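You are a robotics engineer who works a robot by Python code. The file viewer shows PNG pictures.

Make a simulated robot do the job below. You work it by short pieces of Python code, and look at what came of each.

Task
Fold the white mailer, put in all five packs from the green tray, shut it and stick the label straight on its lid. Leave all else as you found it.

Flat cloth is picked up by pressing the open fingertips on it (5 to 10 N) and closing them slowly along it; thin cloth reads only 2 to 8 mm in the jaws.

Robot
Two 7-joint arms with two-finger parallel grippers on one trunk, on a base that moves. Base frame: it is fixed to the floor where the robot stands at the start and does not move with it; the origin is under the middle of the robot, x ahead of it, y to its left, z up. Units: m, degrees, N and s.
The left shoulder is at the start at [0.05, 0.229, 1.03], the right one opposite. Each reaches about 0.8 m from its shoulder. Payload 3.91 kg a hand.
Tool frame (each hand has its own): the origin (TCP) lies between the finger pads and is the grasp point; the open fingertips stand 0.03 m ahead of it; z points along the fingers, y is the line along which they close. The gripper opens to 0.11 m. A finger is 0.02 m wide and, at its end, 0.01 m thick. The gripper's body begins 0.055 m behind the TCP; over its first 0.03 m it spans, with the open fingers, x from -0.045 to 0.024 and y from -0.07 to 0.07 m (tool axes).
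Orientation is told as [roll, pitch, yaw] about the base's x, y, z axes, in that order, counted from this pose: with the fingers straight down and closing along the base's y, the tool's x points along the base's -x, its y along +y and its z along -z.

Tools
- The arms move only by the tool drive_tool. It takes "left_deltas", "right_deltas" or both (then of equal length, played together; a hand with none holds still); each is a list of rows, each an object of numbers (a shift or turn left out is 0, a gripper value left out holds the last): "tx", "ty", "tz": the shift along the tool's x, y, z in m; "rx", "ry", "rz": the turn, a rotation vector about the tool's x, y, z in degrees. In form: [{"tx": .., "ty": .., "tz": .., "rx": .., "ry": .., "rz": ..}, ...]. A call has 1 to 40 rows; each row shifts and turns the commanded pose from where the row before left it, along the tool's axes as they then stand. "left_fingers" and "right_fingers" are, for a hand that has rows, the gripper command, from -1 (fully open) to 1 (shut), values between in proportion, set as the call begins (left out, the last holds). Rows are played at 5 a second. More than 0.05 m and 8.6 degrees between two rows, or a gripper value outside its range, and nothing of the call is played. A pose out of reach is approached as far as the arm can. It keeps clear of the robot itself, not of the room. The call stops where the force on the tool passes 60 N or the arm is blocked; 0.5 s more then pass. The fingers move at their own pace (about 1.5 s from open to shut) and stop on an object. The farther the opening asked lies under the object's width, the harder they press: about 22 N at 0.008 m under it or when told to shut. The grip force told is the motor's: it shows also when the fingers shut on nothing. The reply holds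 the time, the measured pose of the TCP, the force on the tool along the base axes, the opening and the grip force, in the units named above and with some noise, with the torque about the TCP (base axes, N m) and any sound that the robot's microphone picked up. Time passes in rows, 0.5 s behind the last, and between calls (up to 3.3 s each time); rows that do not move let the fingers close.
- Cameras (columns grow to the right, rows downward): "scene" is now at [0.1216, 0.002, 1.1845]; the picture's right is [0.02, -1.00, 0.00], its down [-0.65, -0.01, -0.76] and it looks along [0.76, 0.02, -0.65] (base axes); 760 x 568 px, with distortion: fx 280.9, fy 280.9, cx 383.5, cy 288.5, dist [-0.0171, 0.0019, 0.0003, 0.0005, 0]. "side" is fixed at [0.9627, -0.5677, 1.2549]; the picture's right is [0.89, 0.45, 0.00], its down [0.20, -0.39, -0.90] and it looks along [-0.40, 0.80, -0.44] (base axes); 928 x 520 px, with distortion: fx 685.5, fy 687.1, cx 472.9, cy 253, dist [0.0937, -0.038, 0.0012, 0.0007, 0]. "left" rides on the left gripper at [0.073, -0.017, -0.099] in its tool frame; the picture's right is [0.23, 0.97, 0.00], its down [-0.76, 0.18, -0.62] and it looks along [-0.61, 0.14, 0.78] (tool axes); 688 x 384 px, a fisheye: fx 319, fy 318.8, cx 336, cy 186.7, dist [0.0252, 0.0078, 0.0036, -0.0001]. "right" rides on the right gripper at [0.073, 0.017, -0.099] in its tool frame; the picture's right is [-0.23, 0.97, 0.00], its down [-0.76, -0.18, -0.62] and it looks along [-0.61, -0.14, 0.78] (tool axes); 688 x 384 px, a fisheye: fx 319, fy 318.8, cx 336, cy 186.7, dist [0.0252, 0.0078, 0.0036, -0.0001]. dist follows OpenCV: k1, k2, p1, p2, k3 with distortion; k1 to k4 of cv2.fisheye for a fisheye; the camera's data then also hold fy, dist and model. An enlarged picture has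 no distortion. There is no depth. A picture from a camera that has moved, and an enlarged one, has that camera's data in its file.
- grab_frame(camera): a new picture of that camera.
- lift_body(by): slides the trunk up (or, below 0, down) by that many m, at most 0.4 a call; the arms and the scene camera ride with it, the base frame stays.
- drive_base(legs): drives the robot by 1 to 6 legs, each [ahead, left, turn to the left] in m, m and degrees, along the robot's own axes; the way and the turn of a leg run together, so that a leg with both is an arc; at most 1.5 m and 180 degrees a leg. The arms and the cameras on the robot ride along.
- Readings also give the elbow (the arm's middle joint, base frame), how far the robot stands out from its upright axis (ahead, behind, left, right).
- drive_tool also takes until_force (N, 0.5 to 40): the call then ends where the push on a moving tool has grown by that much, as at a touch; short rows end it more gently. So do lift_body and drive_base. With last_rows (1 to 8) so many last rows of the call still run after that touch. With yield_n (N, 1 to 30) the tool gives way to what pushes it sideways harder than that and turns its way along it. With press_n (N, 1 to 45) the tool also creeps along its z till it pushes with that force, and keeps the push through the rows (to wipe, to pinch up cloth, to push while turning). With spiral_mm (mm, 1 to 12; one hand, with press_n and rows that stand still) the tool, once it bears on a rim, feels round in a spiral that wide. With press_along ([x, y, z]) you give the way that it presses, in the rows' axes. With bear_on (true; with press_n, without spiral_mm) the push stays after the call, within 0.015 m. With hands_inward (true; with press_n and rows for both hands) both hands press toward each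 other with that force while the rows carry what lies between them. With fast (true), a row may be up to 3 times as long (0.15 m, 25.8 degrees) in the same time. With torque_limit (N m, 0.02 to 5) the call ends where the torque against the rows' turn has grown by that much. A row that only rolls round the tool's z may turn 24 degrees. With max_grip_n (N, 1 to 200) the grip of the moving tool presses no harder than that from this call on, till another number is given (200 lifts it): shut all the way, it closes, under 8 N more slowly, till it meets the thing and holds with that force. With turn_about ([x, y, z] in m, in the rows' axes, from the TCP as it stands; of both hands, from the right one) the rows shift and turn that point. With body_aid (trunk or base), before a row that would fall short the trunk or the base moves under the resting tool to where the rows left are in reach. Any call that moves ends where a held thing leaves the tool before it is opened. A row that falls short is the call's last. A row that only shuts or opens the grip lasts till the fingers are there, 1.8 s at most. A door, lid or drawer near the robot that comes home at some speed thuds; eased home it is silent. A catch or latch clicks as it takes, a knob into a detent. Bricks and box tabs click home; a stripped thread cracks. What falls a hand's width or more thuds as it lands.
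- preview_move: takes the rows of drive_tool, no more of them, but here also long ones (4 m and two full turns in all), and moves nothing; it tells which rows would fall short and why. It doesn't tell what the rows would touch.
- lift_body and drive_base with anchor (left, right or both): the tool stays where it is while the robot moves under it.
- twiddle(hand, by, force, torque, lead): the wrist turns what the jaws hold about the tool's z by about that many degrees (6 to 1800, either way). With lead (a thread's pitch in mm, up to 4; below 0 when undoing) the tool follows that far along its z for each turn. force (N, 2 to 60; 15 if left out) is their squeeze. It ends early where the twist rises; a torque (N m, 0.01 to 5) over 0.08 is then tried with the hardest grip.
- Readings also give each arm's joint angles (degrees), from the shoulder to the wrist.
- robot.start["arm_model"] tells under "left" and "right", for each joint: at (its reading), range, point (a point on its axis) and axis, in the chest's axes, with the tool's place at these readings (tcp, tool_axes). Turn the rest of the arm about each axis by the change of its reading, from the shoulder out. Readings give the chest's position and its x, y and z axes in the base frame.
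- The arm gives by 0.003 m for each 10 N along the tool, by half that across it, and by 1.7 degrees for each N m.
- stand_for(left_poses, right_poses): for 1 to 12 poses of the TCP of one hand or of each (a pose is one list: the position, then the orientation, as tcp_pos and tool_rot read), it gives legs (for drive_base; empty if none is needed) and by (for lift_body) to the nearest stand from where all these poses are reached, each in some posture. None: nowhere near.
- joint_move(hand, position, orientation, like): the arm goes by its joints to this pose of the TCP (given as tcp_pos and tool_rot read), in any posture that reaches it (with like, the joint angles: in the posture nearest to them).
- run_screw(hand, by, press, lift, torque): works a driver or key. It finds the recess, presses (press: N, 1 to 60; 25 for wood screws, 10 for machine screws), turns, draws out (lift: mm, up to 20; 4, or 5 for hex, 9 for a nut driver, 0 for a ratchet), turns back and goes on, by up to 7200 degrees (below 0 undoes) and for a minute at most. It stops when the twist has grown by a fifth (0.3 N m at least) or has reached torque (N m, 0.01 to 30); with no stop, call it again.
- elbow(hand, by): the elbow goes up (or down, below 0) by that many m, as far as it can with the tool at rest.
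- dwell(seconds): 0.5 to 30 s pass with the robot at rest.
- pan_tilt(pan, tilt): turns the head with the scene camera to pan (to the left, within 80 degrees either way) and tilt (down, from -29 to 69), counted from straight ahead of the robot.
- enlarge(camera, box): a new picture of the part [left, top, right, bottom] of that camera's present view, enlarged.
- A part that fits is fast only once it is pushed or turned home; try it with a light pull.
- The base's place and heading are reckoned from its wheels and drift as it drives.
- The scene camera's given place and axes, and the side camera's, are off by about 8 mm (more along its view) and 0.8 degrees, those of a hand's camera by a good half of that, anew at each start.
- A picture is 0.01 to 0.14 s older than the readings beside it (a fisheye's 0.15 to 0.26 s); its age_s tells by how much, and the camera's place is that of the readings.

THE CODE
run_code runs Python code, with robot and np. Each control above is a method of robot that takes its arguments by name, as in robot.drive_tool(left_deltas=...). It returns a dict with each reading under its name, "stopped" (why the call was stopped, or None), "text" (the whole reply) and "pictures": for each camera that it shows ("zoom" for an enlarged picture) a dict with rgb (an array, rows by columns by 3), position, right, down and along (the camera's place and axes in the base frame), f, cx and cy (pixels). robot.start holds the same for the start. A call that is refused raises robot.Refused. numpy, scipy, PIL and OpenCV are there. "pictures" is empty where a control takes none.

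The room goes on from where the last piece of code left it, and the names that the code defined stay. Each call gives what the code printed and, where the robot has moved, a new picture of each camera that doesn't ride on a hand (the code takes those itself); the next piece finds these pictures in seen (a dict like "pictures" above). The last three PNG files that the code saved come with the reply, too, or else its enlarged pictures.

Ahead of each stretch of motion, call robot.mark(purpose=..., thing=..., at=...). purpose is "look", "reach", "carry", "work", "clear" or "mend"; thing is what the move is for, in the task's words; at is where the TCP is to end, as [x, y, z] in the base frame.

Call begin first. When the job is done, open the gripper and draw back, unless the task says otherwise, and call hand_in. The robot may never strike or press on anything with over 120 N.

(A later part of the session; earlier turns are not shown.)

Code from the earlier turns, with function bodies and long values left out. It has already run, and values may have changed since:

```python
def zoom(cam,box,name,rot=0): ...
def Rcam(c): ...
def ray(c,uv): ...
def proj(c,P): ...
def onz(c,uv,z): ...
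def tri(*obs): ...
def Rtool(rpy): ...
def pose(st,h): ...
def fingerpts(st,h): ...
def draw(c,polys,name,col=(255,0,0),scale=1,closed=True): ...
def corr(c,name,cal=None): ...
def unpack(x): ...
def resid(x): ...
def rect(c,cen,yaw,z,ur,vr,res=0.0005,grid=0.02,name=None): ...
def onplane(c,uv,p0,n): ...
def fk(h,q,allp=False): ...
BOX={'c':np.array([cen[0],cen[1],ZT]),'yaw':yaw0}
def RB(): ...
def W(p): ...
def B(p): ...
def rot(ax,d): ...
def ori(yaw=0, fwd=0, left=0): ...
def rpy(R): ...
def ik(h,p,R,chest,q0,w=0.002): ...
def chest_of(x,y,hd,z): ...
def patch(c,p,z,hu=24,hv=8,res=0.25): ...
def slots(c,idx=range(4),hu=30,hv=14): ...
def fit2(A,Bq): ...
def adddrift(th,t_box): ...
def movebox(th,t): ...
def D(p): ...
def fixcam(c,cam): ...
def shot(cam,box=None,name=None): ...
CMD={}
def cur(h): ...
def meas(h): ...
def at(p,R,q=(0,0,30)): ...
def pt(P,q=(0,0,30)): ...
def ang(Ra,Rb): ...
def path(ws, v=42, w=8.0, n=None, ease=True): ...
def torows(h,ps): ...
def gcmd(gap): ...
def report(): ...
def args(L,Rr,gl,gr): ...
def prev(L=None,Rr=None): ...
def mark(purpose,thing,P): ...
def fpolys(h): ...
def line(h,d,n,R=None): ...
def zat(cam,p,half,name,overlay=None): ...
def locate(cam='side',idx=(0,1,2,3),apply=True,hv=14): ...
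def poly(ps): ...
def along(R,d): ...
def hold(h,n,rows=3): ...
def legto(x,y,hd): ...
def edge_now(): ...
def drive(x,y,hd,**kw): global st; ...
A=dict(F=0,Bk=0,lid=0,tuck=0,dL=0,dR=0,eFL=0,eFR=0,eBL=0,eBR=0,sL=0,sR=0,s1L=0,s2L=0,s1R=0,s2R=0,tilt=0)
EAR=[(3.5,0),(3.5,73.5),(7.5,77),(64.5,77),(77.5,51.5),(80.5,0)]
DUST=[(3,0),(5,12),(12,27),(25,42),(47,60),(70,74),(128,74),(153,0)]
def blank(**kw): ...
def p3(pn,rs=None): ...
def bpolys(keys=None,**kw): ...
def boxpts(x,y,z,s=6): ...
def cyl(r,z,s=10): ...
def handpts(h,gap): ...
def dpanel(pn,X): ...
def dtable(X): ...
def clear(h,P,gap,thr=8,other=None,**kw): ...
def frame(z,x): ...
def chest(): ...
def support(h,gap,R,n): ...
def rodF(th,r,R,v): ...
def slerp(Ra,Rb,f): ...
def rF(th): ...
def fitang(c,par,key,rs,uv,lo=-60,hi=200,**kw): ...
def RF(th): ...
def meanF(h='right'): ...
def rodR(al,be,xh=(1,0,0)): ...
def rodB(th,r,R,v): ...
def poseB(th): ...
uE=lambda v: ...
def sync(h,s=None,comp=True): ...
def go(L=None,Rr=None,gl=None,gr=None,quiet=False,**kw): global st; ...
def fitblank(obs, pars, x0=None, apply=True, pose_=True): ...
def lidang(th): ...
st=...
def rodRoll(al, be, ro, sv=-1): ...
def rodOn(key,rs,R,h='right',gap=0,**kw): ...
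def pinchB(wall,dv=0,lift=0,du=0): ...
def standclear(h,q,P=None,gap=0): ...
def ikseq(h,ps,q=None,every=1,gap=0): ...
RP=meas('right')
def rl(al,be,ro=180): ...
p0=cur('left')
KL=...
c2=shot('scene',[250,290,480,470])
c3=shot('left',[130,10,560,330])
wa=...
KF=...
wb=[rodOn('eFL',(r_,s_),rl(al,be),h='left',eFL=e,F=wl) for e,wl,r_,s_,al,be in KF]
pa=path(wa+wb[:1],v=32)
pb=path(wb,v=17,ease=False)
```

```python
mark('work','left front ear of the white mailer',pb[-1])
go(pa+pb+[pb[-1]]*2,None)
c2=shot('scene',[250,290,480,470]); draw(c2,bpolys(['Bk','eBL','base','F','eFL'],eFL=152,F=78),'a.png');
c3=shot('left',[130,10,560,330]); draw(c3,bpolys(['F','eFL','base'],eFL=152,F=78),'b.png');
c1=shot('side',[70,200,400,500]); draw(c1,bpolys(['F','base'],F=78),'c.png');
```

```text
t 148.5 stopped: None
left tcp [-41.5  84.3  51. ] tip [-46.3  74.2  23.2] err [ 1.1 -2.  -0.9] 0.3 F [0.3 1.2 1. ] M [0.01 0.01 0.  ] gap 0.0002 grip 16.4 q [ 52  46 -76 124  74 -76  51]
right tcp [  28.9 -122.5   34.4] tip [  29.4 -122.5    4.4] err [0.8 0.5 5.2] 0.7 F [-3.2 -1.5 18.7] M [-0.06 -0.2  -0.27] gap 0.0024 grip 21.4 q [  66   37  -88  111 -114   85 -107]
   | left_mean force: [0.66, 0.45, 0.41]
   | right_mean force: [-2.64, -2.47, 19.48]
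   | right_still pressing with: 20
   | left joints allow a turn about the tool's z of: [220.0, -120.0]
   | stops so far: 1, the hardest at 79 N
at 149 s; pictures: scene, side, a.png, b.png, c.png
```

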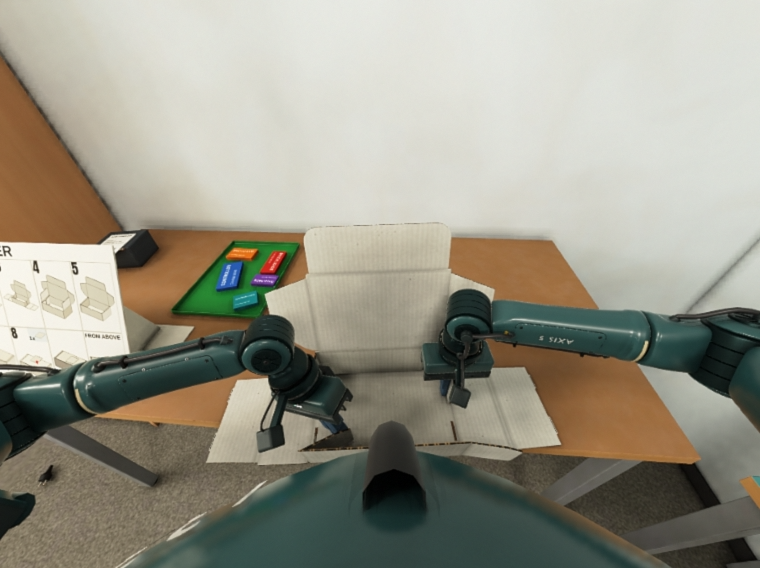

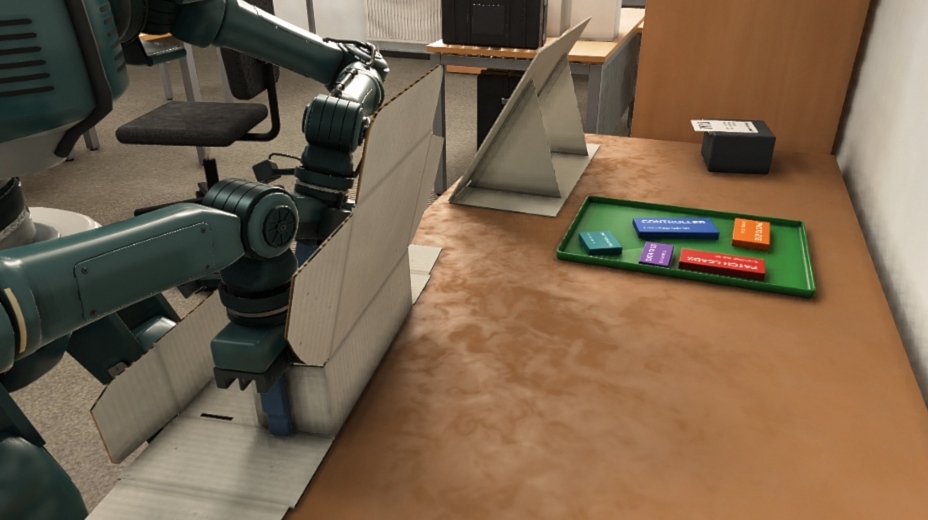

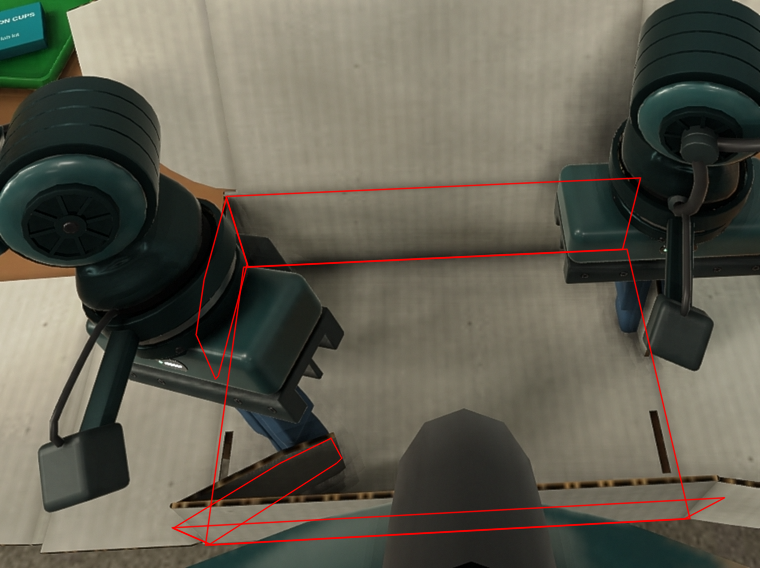

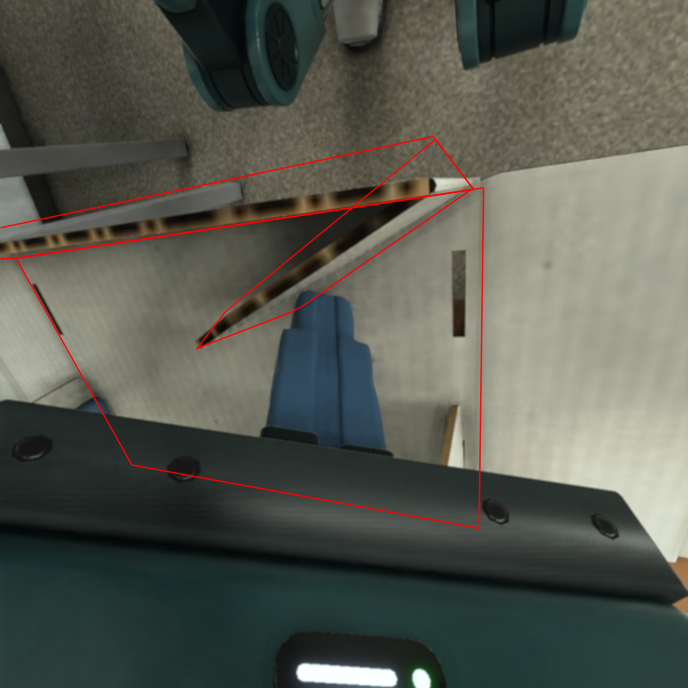

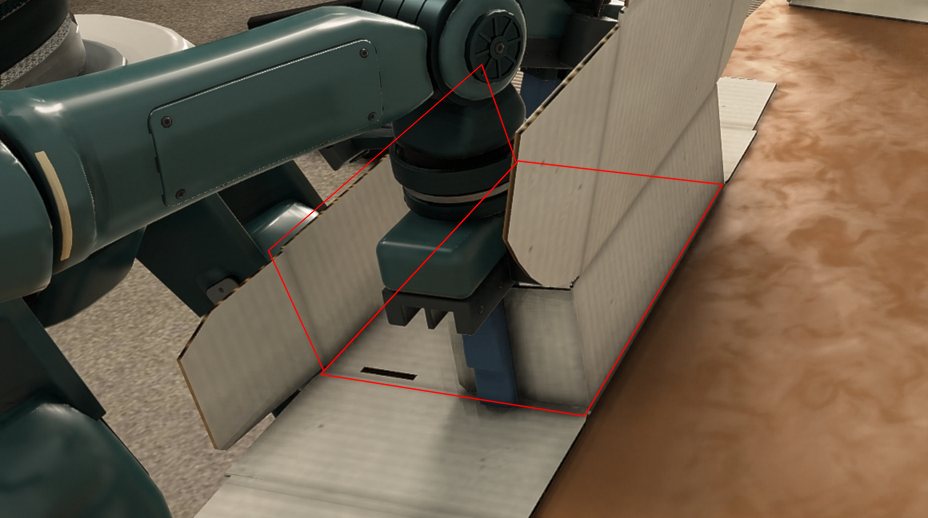

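```python
wa=[cur('left'),at([-20,100,27],rl(-14,64)),at([-15,138,34],rl(-5,58)),at([-28,205,48],rl(3,48))]
pa=path(wa,v=28)
mark('clear','left front ear of the white mailer',pa[-1])
go(pa,None)
c=locate(cam='scene',idx=(0,2),hv=8,apply=False)
c2=shot('scene',[270,330,470,480]); draw(c2,bpolys(['Bk','eBL','base','F','eFL','sL'],eFL=82,F=84,eBL=86),'a.png');
c3=shot('left',[130,10,560,330]); draw(c3,bpolys(['F','eFL','base','eBL','Bk'],eFL=82,F=84,eBL=86),'b.png');
c1=zat('side',[75,-125,45],75); draw(c1,bpolys(['Bk','base'],Bk=90),'c.png');
```

```text
t 150.6 stopped: None
left tcp [-28.7 223.8  71.3] tip [-27.6 203.7  49. ] err [ 0.4 -1.3  1. ] 0.1 F [ 0.3 -0.8 -0.4] M [-0.01  0.01  0.01] gap 0.0002 grip 16.8 q [ 34  84 -64 125 108 -42  26]
right tcp [  28.9 -122.5   34.3] tip [  29.4 -122.5    4.3] err [0.8 0.5 5.1] 0.7 F [-2.6 -1.4 19.4] M [-0.09 -0.2  -0.25] gap 0.0024 grip 22.2 q [  66   37  -88  111 -114   85 -107]
   | right_still pressing with: 20
   | left joints allow a turn about the tool's z of: [190.0, -140.0]
   | stops so far: 1, the hardest at 79 N
slots [[-35.5, 122.7], [-42.7, -120.4]] turn -1.7 shift [ 3.9 -0.1] res 0.4
Traceback (most recent call last):
  File "code80", line 9, in <module>
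    c1=zat('side',[75,-125,45],75); draw(c1,bpolys(['Bk','base'],Bk=90),'c.png');
TypeError: zat() missing 1 required positional argument: 'name'
at 151 s; pictures: scene, side, a.png, b.png
```

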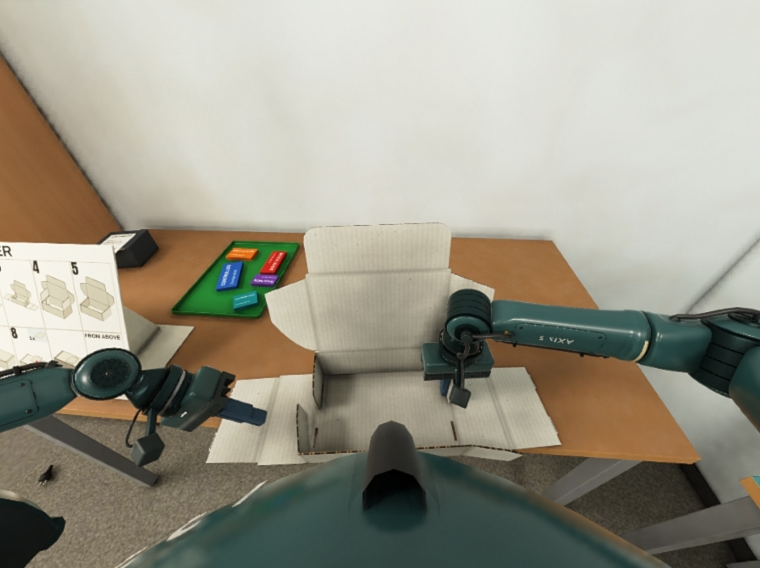

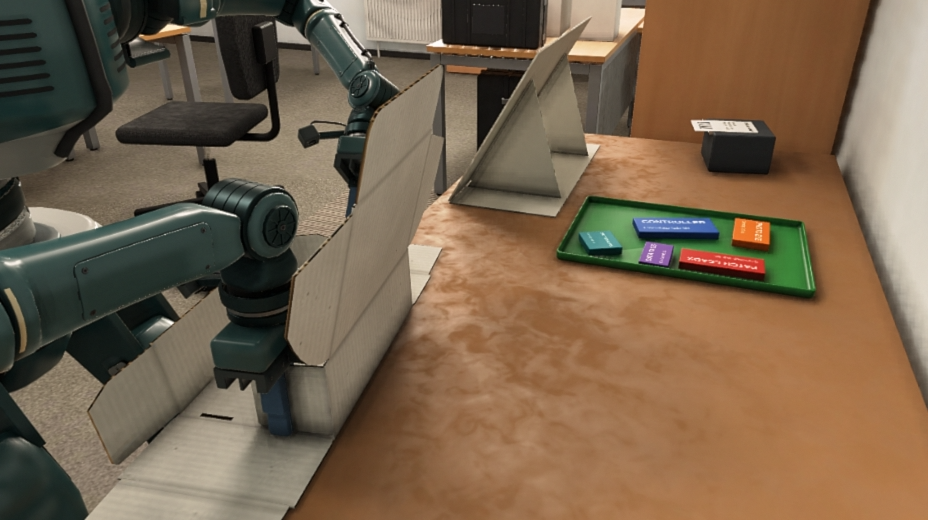

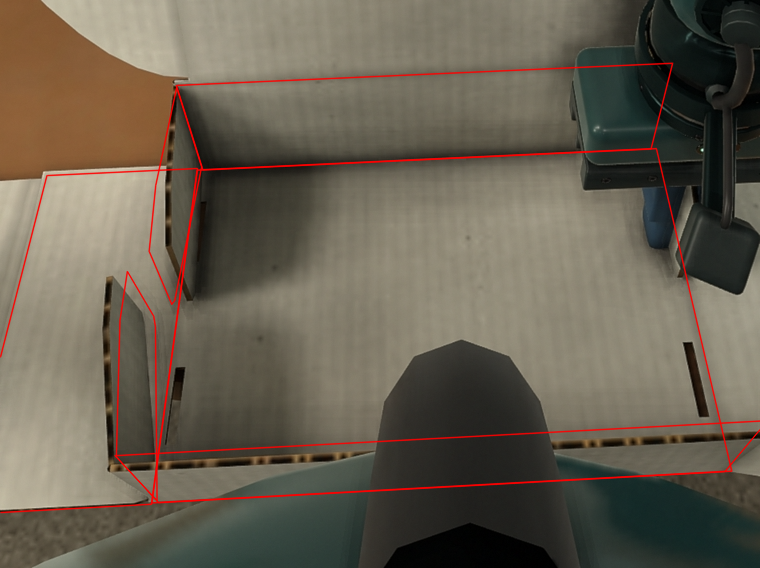

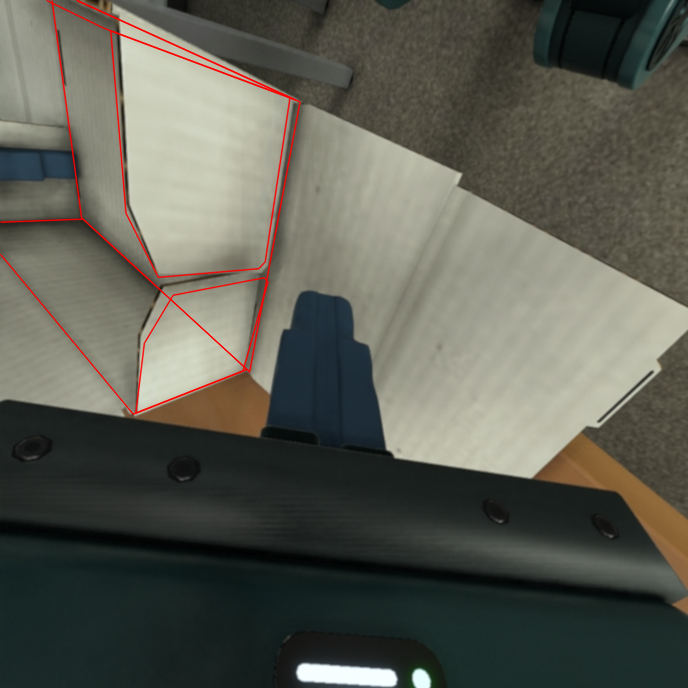

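```python
import inspect
print(A,BOX)
c1=shot('scene',None,'s1.png'); c2=shot('side',None,'s2.png')
```

```text
{'F': 82, 'Bk': 92, 'lid': -13, 'tuck': 0, 'dL': 0, 'dR': 12, 'eFL': -13, 'eFR': -9, 'eBL': 83, 'eBR': 90, 'sL': 0, 'sR': 0, 's1L': 0, 's2L': 0, 's1R': 0, 's2R': 0, 'tilt': 0} {'c': array([ 0.5057, -0.0634,  0.7998]), 'yaw': np.float64(14.44190711485722)}
at 151 s; pictures: s1.png, s2.png
```

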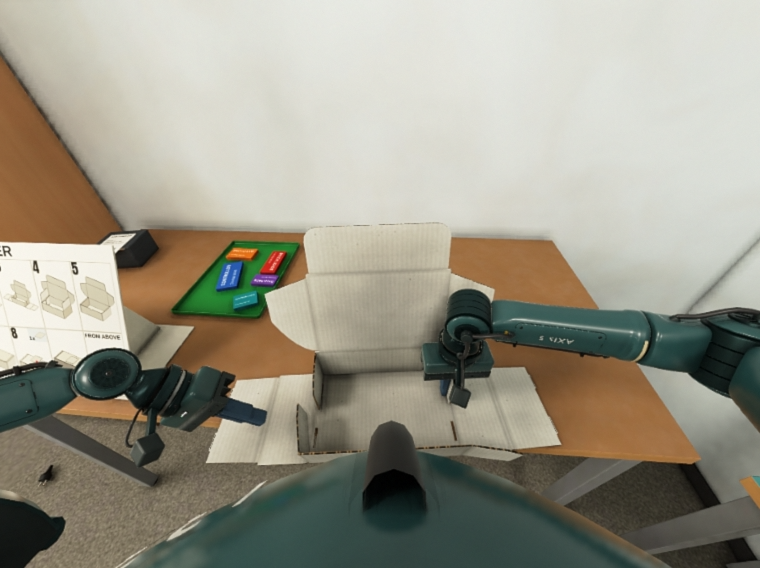

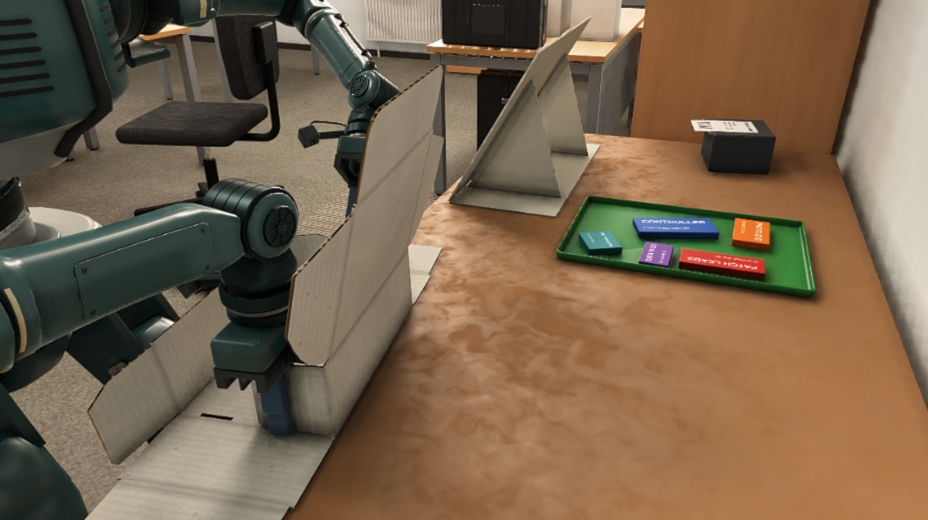

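```python
report()
```

```text
t 150.6 stopped: None
left tcp [-28.7 223.8  71.3] tip [-27.6 203.7  49. ] err [ 0.4 -1.3  1. ] 0.1 F [ 0.3 -0.8 -0.4] M [-0.01  0.01  0.01] gap 0.0002 grip 16.8 q [ 34  84 -64 125 108 -42  26]
right tcp [  28.9 -122.5   34.3] tip [  29.4 -122.5    4.3] err [0.8 0.5 5.1] 0.7 F [-2.6 -1.4 19.4] M [-0.09 -0.2  -0.25] gap 0.0024 grip 22.2 q [  66   37  -88  111 -114   85 -107]
   | right_still pressing with: 20
   | left joints allow a turn about the tool's z of: [190.0, -140.0]
   | stops so far: 1, the hardest at 79 N
at 151 s; pictures: none, as the robot has not moved
```

```python
A['eFL']=78; A['F']=81; A['eBL']=90
cS=zat('scene',[0,120,50],110,'z1.png',bpolys())
cD=zat('side',[30,-60,60],200,'z2.png',bpolys())
cL=shot('left',None,'z3.png'); draw(cL,bpolys(),'z3.png',scale=1.5);
```

```text
at 151 s; pictures: z1.png, z2.png, z3.png
```

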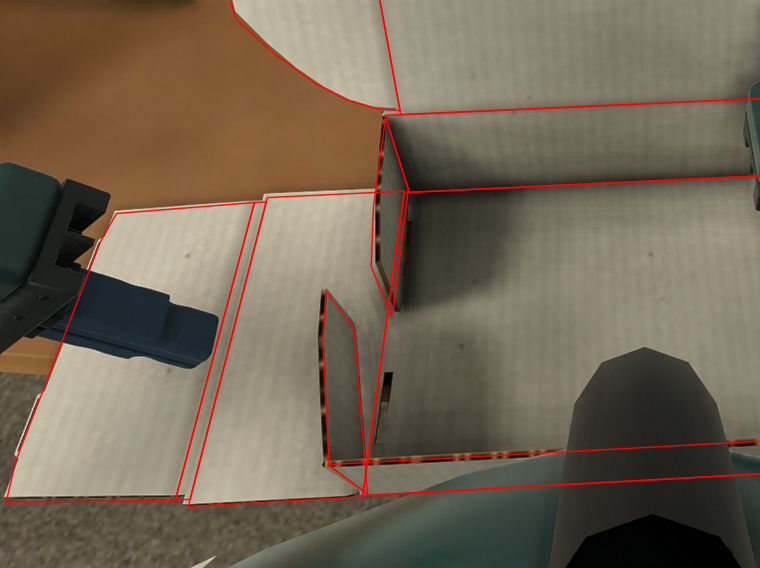

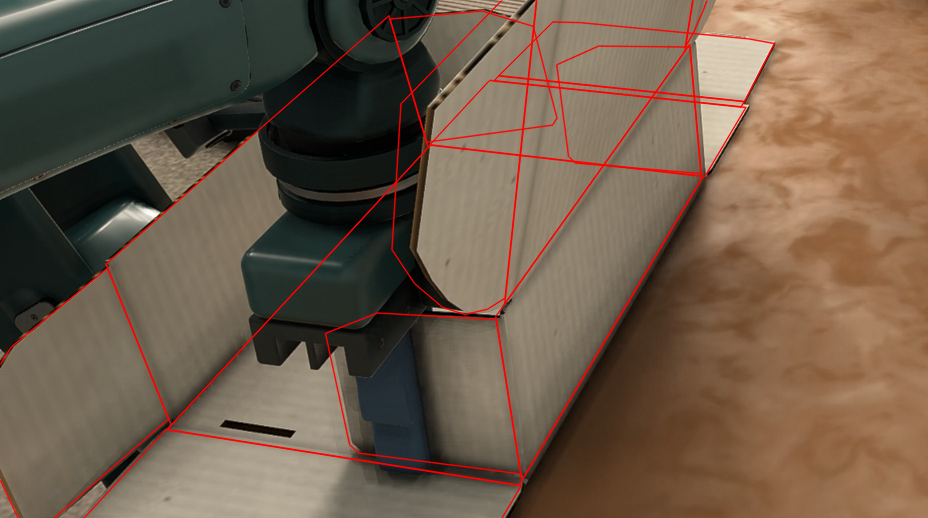

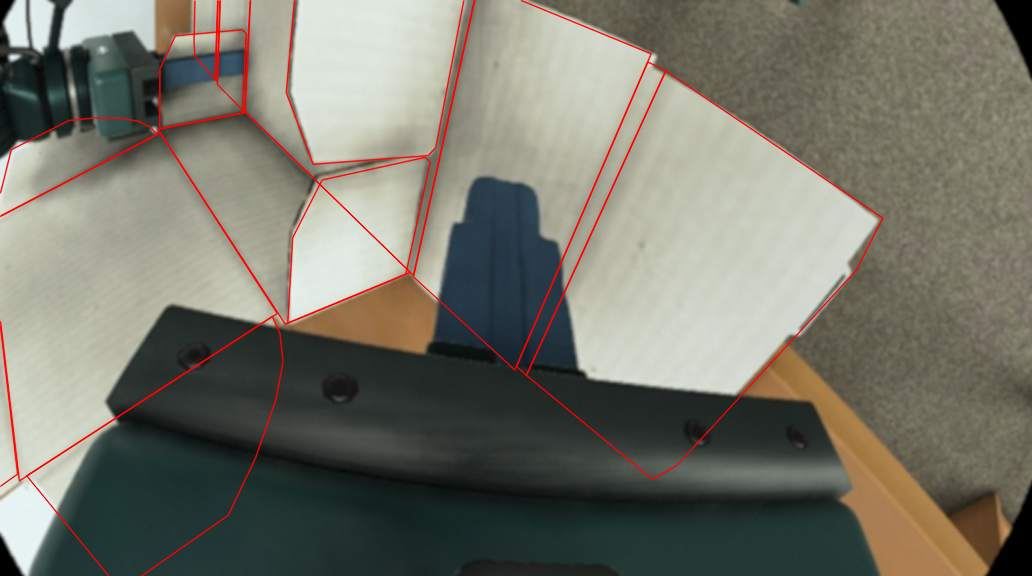

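```python
cD=zat('side',[80,-124,45],85,'z1.png',bpolys(['Bk','base','lid']))
cE=zat('side',[80,124,45],85,'z2.png',bpolys(['Bk','base','lid']))
cF=zat('scene',[80,124,84],64,'z3.png')
print(EAR,DUST)
for t in (88,90,92): 
    b=blank(Bk=t); print(t,proj(cD,W(p3(b['Bk'],(82,-124.5))[0])),proj(cE,W(p3(b['Bk'],(82,124.5))[0])),proj(cF,W(p3(b['Bk'],(82,124.5))[0])))
```

```text
[(3.5, 0), (3.5, 73.5), (7.5, 77), (64.5, 77), (77.5, 51.5), (80.5, 0)] [(3, 0), (5, 12), (12, 27), (25, 42), (47, 60), (70, 74), (128, 74), (153, 0)]
88 [[462.2419  84.0919]] [[477.4789 110.9992]] [[385.8945 277.4188]]
90 [[446.3173  81.6777]] [[465.2837 109.6034]] [[384.6441 284.7498]]
92 [[430.4791  79.7568]] [[453.1244 108.6084]] [[383.4381 292.3301]]
at 151 s; pictures: z1.png, z2.png, z3.png
```

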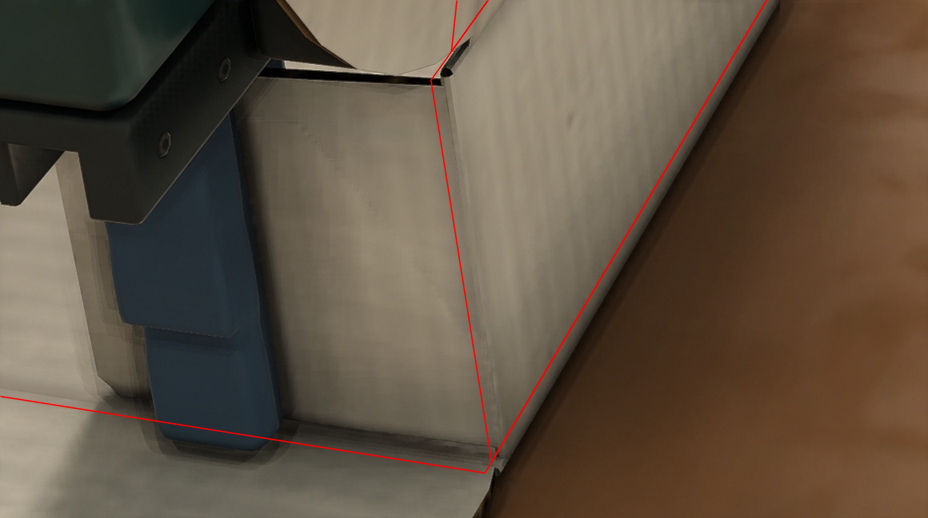

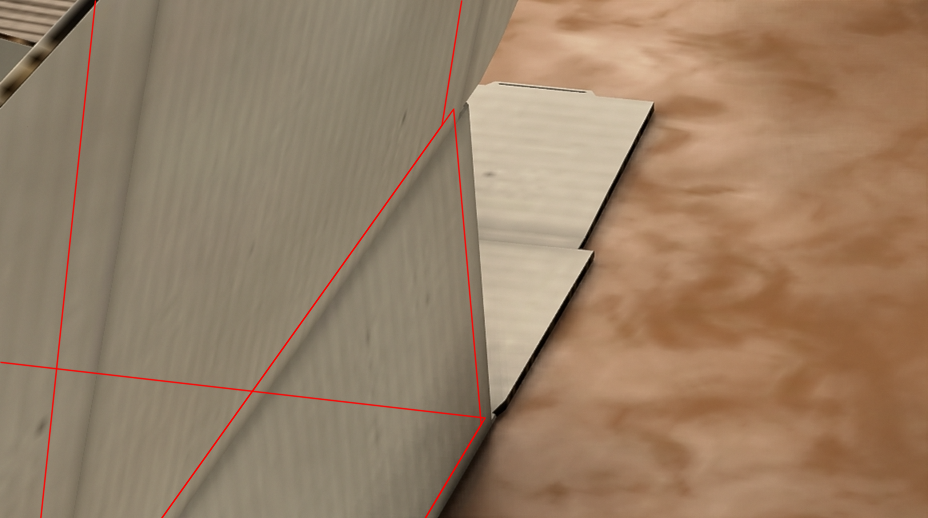

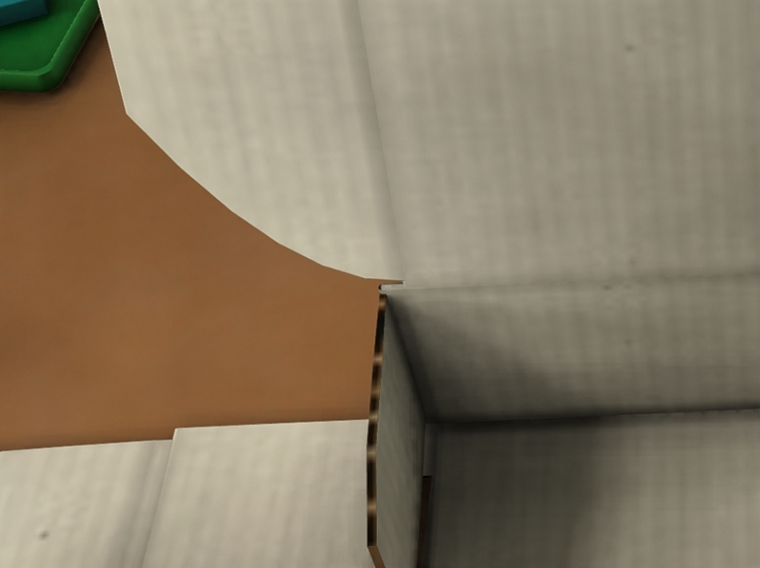

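```python
A['Bk']=91; A['dR']=5
G=70; QU=(0,-G/2-10,30); QP=(0,-G/2,30)
def sideA(th,r,be,al,u,sv=1,Rf=None,q=None):
    t=np.radians(th); off=1.5+max(0,(174-r)*np.tan(np.radians(be-th)))
    p=[u,sv*(127.5+r*np.cos(t)+off*np.sin(t)),1.5+r*np.sin(t)-off*np.cos(t)]
    return at(p,(Rf or rl)(al,be),QU if q is None else q)
app=[cur('left'),at([-48,285,72],rl(7,38),QU),at([-58,312,18],rl(10,30),QU),at([-59,306,-17],rl(10,28),QU),at([-56,286,-20],rl(10,28),QU)]
KA=[(0,158,28,10,-56),(15,156,28,8,-55),(30,154,32,5,-50),(45,153,38,2,-38),(60,153,48,0,-22),(75,154,60,0,-8),(90,155,70,0,0)]
pa=path(app,v=35,w=7); pA=path([app[-1]]+[sideA(*k) for k in KA],v=22,w=5)
print(len(pa),len(pA))
for P in pa: print(np.round(pt(P,QU)),clear('left',P,G))
for k in KA: print(k,clear('left',sideA(*k),G,sL=k[0]))
q=ikseq('left',pa+pA,every=2,gap=G)
prev(pa+pA)
```

```text
9 15
[-29. 188.  79.] []
[-34. 218.  79.] []
[-39. 248.  78.] []
[-46. 278.  74.] []
[-53. 299.  58.] []
[-57. 309.  32.] []
[-58. 311.   4.] []
[-58. 299. -19.] []
[-56. 286. -20.] ['f-/inL 5']
(0, 158, 28, 10, -56) ['f-/inL 1']
(15, 156, 28, 8, -55) ['f-/inL 0']
(30, 154, 32, 5, -50) ['f-/inL 0']
(45, 153, 38, 2, -38) ['f-/inL 0']
(60, 153, 48, 0, -22) ['f-/inL 0']
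(75, 154, 60, 0, -8) ['f-/inL 0']
(90, 155, 70, 0, 0) ['f-/inL 0']
0 [ 33  87 -65 124 114 -41  18] 0.0 stand 140
2 [ 32  95 -71 117 139 -41 -10] 0.0 stand 121
4 [ 31  96 -80 106 161 -48 -37] 0.0 stand 101
6 [  92   91 -147   99  164  -48  -44] 23.6 stand 82
8 [ -7  78 -47  91 163 -51 -46] 0.0 stand 79
10 [-15  84 -38  97 164 -50 -44] 0.0 stand 87
12 [ 26  91 -76 105 164 -48 -40] 2.1 stand 100
14 [ 28  95 -71 112 154 -46 -27] 0.0 stand 114
16 [ 31  95 -63 119 139 -47  -6] 0.0 stand 123
18 [ 36  91 -56 125 119 -53  20] 0.0 stand 145
20 [ 44  82 -52 129 103 -65  43] 0.0 stand 179
22 [ 54  68 -54 131  92 -80  61] 0.0 stand 210
23 [ 56  65 -55 131  90 -84  65] 0.0 stand 210
least to the stand 79
preview: every row is in reach
at 151 s; pictures: scene, side
```

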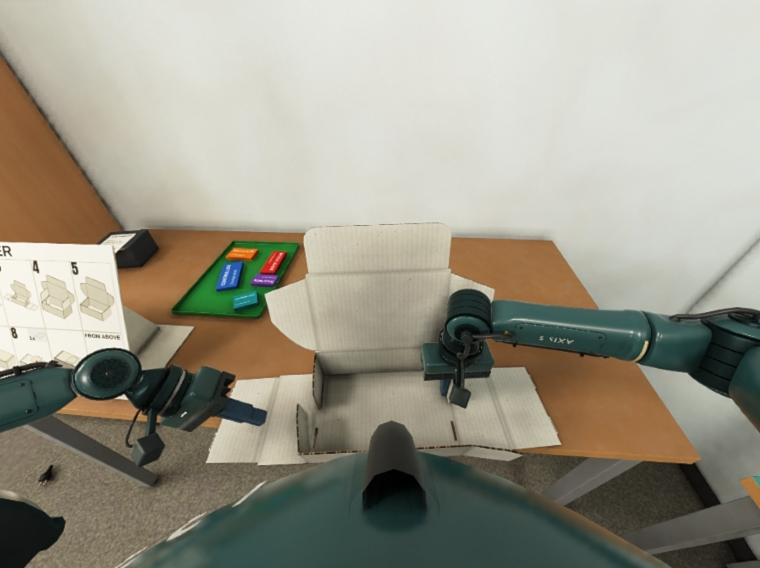

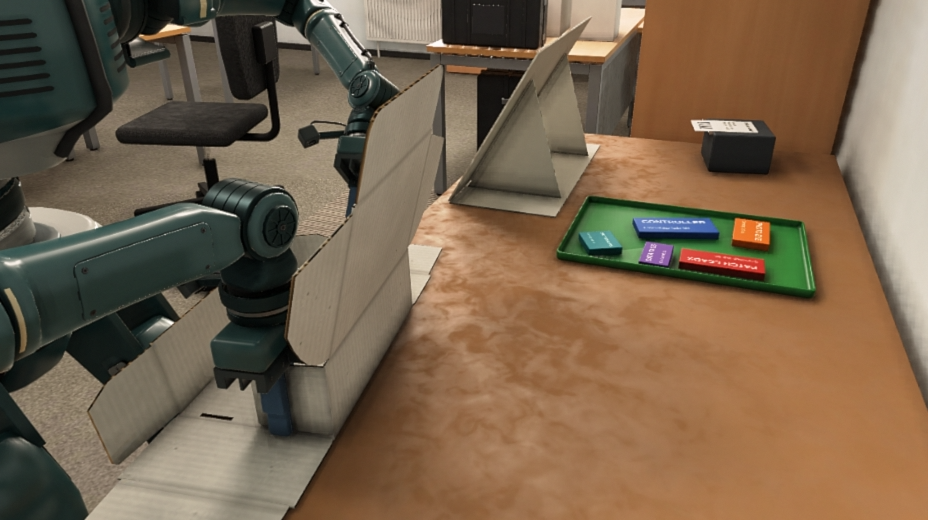

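```python
app=[cur('left'),at([-48,287,72],rl(7,38),QU),at([-58,315,18],rl(10,30),QU),at([-59,309,-17],rl(10,28),QU),at([-56,286,-20],rl(10,28),QU)]
pa=path(app,v=30,w=7)
mark('reach','left side panel of the mailer',pa[-1])
go(pa,None,gl=G,until_force=None) if False else go(pa,None,gl=G)
print(np.round(pt(meas('left'),QU),1))
cS=zat('scene',[-30,260,0],80,'z1.png',bpolys()+fpolys('left'))
cL=shot('left',None,None); draw(cL,bpolys(),'z3.png',scale=1.5);
```

```text
t 154.9 stopped: None
left tcp [-64.9 333.  -45.7] tip [-60.3 306.8 -59.7] err [-0.6  0.1 -0.1] 0.4 F [-0.1  0.8 -0.4] M [-0.01 -0.01  0.02] gap 0.0701 grip 0.0 q [-30  48   8  91 117 -73 -18]
right tcp [  29.  -122.5   34.3] tip [  29.5 -122.5    4.3] err [0.9 0.4 5.1] 0.7 F [-2.1 -2.2 19.8] M [-0.13 -0.21 -0.18] gap 0.0024 grip 21.8 q [  66   37  -88  111 -114   85 -107]
   | right_still pressing with: 20
   | left joints allow a turn about the tool's z of: [160.0, -210.0]
   | stops so far: 1, the hardest at 79 N
[-56.9 286.1 -19.9]
at 155 s; pictures: scene, side, z1.png, z3.png
```

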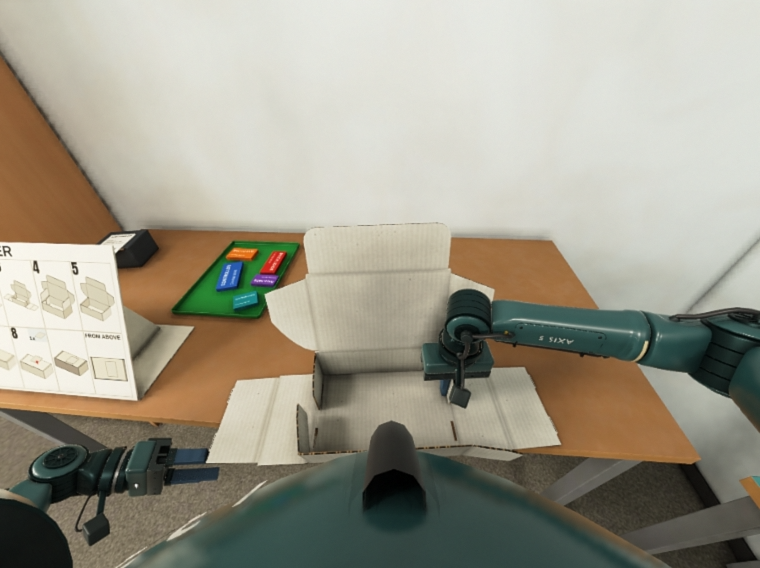

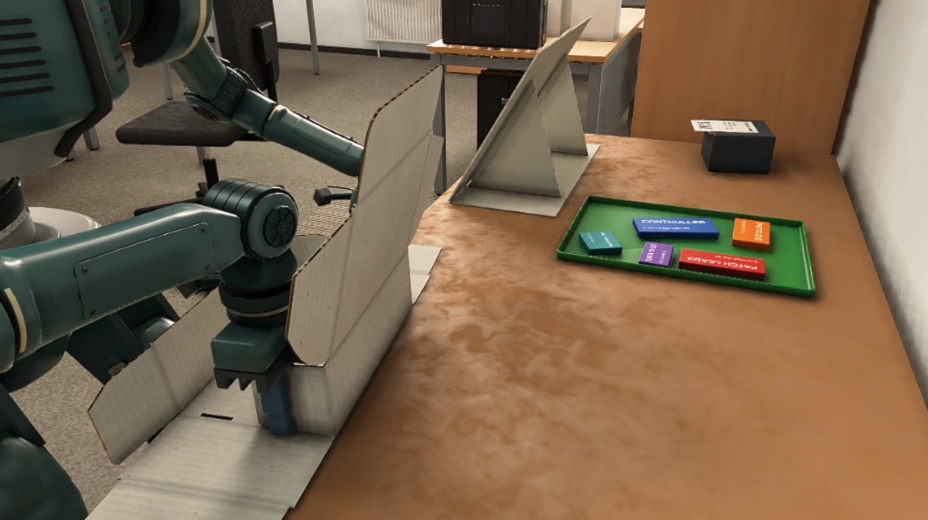

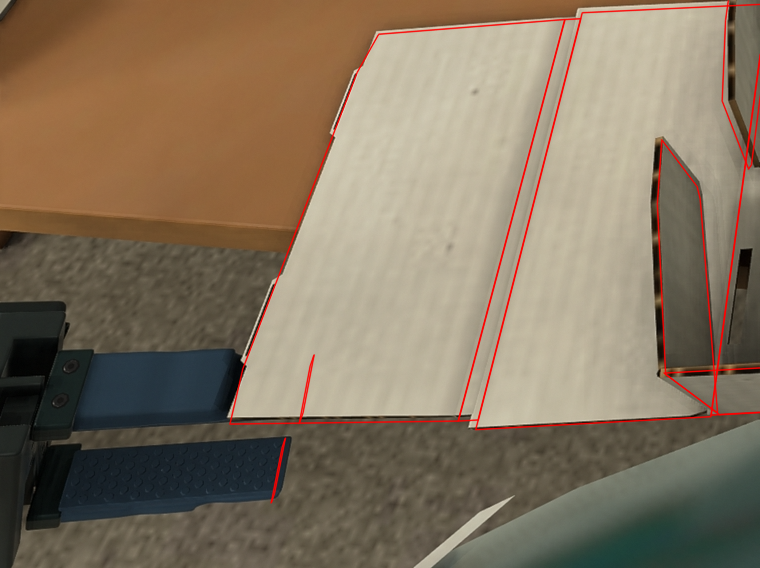

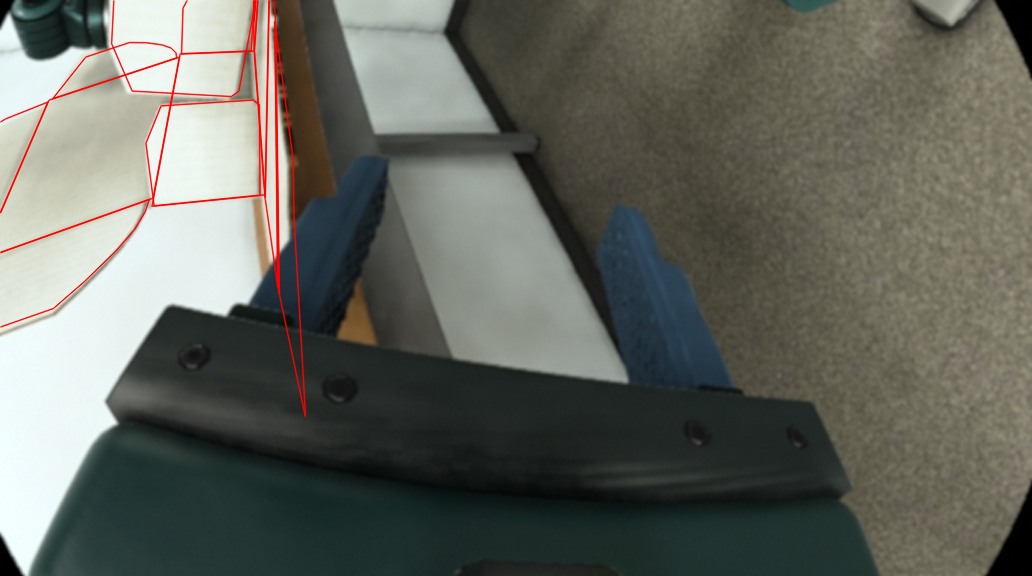

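```python
def sideB(psi,rho,be,u=0,sv=1,Rf=None,qu=None):
    t=np.radians(psi); p=[u,sv*(124+3.5*np.cos(t)-rho*np.sin(t)+1.5*np.cos(t)),85+rho*np.cos(t)+1.5*np.sin(t)]
    return at(p,(Rf or rl)(0,be),QU if qu is None else qu)
KB=[(22,72,76),(45,72,83),(68,72,89),(90,72,90)]
pA1=path([cur('left')]+[sideA(*k) for k in KA[:3]],v=18,w=5)
pA2=path([sideA(*k) for k in KA[2:]],v=22,w=5); pB=path([sideA(*KA[-1])]+[sideB(*k) for k in KB],v=18,w=5)
prev(pA1+pA2+pB); print(len(pA1),len(pA2),len(pB))
mark('work','left side wall of the mailer',pA1[-1])
go(pA1,None)
cS=zat('scene',[0,170,30],100,'z1.png',bpolys(sL=30))
cD=zat('side',[80,160,45],110,'z2.png',bpolys(sL=30))
```

```text
preview: every row is in reach
7 10 8
t 156.8 stopped: None
left tcp [-53.9 311.7  53.7] tip [-51.9 286.3  37.9] err [ 0.3  0.6 -0.6] 0.4 F [-0.7 -0.  -0.9] M [0.03 0.   0.01] gap 0.07 grip 0.2 q [-38  58  19 110 118 -72  -2]
right tcp [  28.9 -122.7   34.3] tip [  29.4 -122.5    4.3] err [0.9 0.2 5.1] 0.8 F [-1.3 -3.3 18.6] M [ 0.14 -0.21 -0.22] gap 0.0024 grip 22.4 q [  66   37  -88  111 -113   85 -108]
   | right_still pressing with: 20
   | left joints allow a turn about the tool's z of: [180.0, -190.0]
   | stops so far: 1, the hardest at 79 N
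at 157 s; pictures: scene, side, z1.png, z2.png
```

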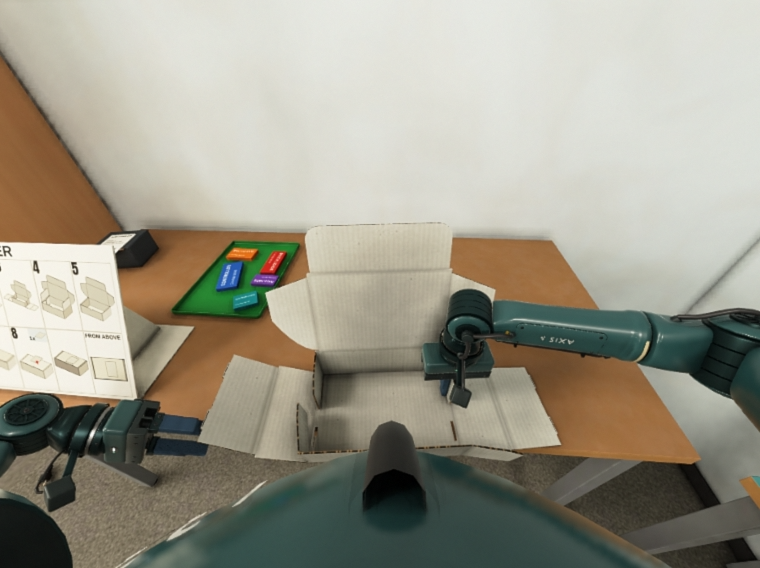

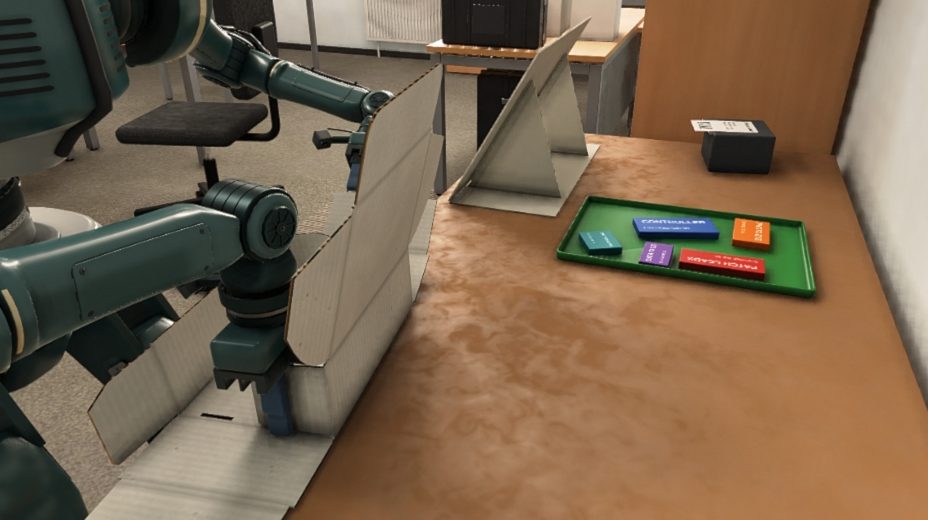

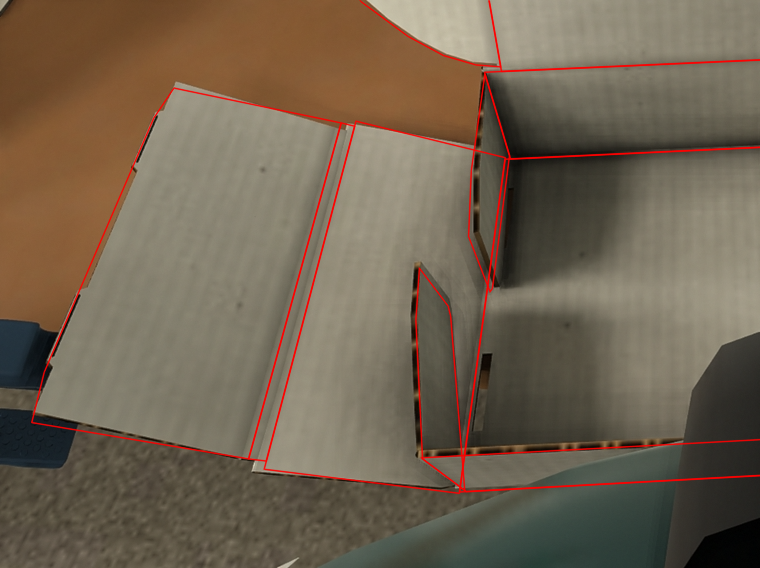

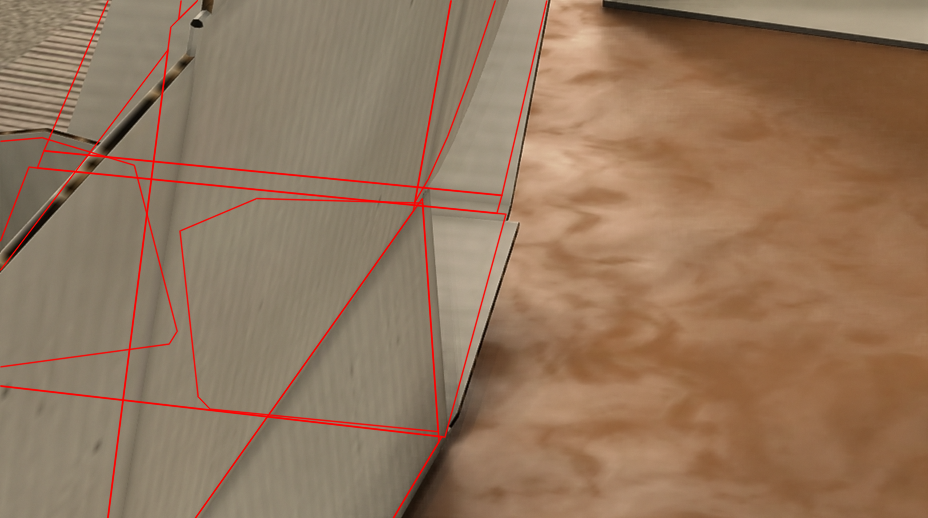

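```python
mark('work','left side wall of the mailer',pA2[-1])
go(pA2,None)
cS=zat('scene',[0,130,90],100,'z1.png',bpolys(sL=87,s1L=6,eFL=88))
cL=shot('left',None,None); draw(cL,bpolys(sL=87,s1L=6,eFL=88),'z3.png',scale=1.5);
```

```text
t 159.4 stopped: None
left tcp [ -1.1 182.2 170.3] tip [ -1.  171.9 142.1] err [-1.1  0.6  1. ] 0.3 F [-0.7  0.5  0.8] M [ 0.04 -0.02  0.01] gap 0.0701 grip 0.0 q [-36 132  23 132 120 -37  50]
right tcp [  29.1 -122.6   34.3] tip [  29.6 -122.4    4.3] err [1.  0.4 5.1] 0.7 F [-1.3 -1.7 20.1] M [ 0.   -0.2  -0.17] gap 0.0024 grip 21.7 q [  66   37  -88  112 -113   85 -108]
   | right_still pressing with: 20
   | left joints allow a turn about the tool's z of: [230.0, -140.0]
   | stops so far: 1, the hardest at 79 N
at 159 s; pictures: scene, side, z1.png, z3.png
```

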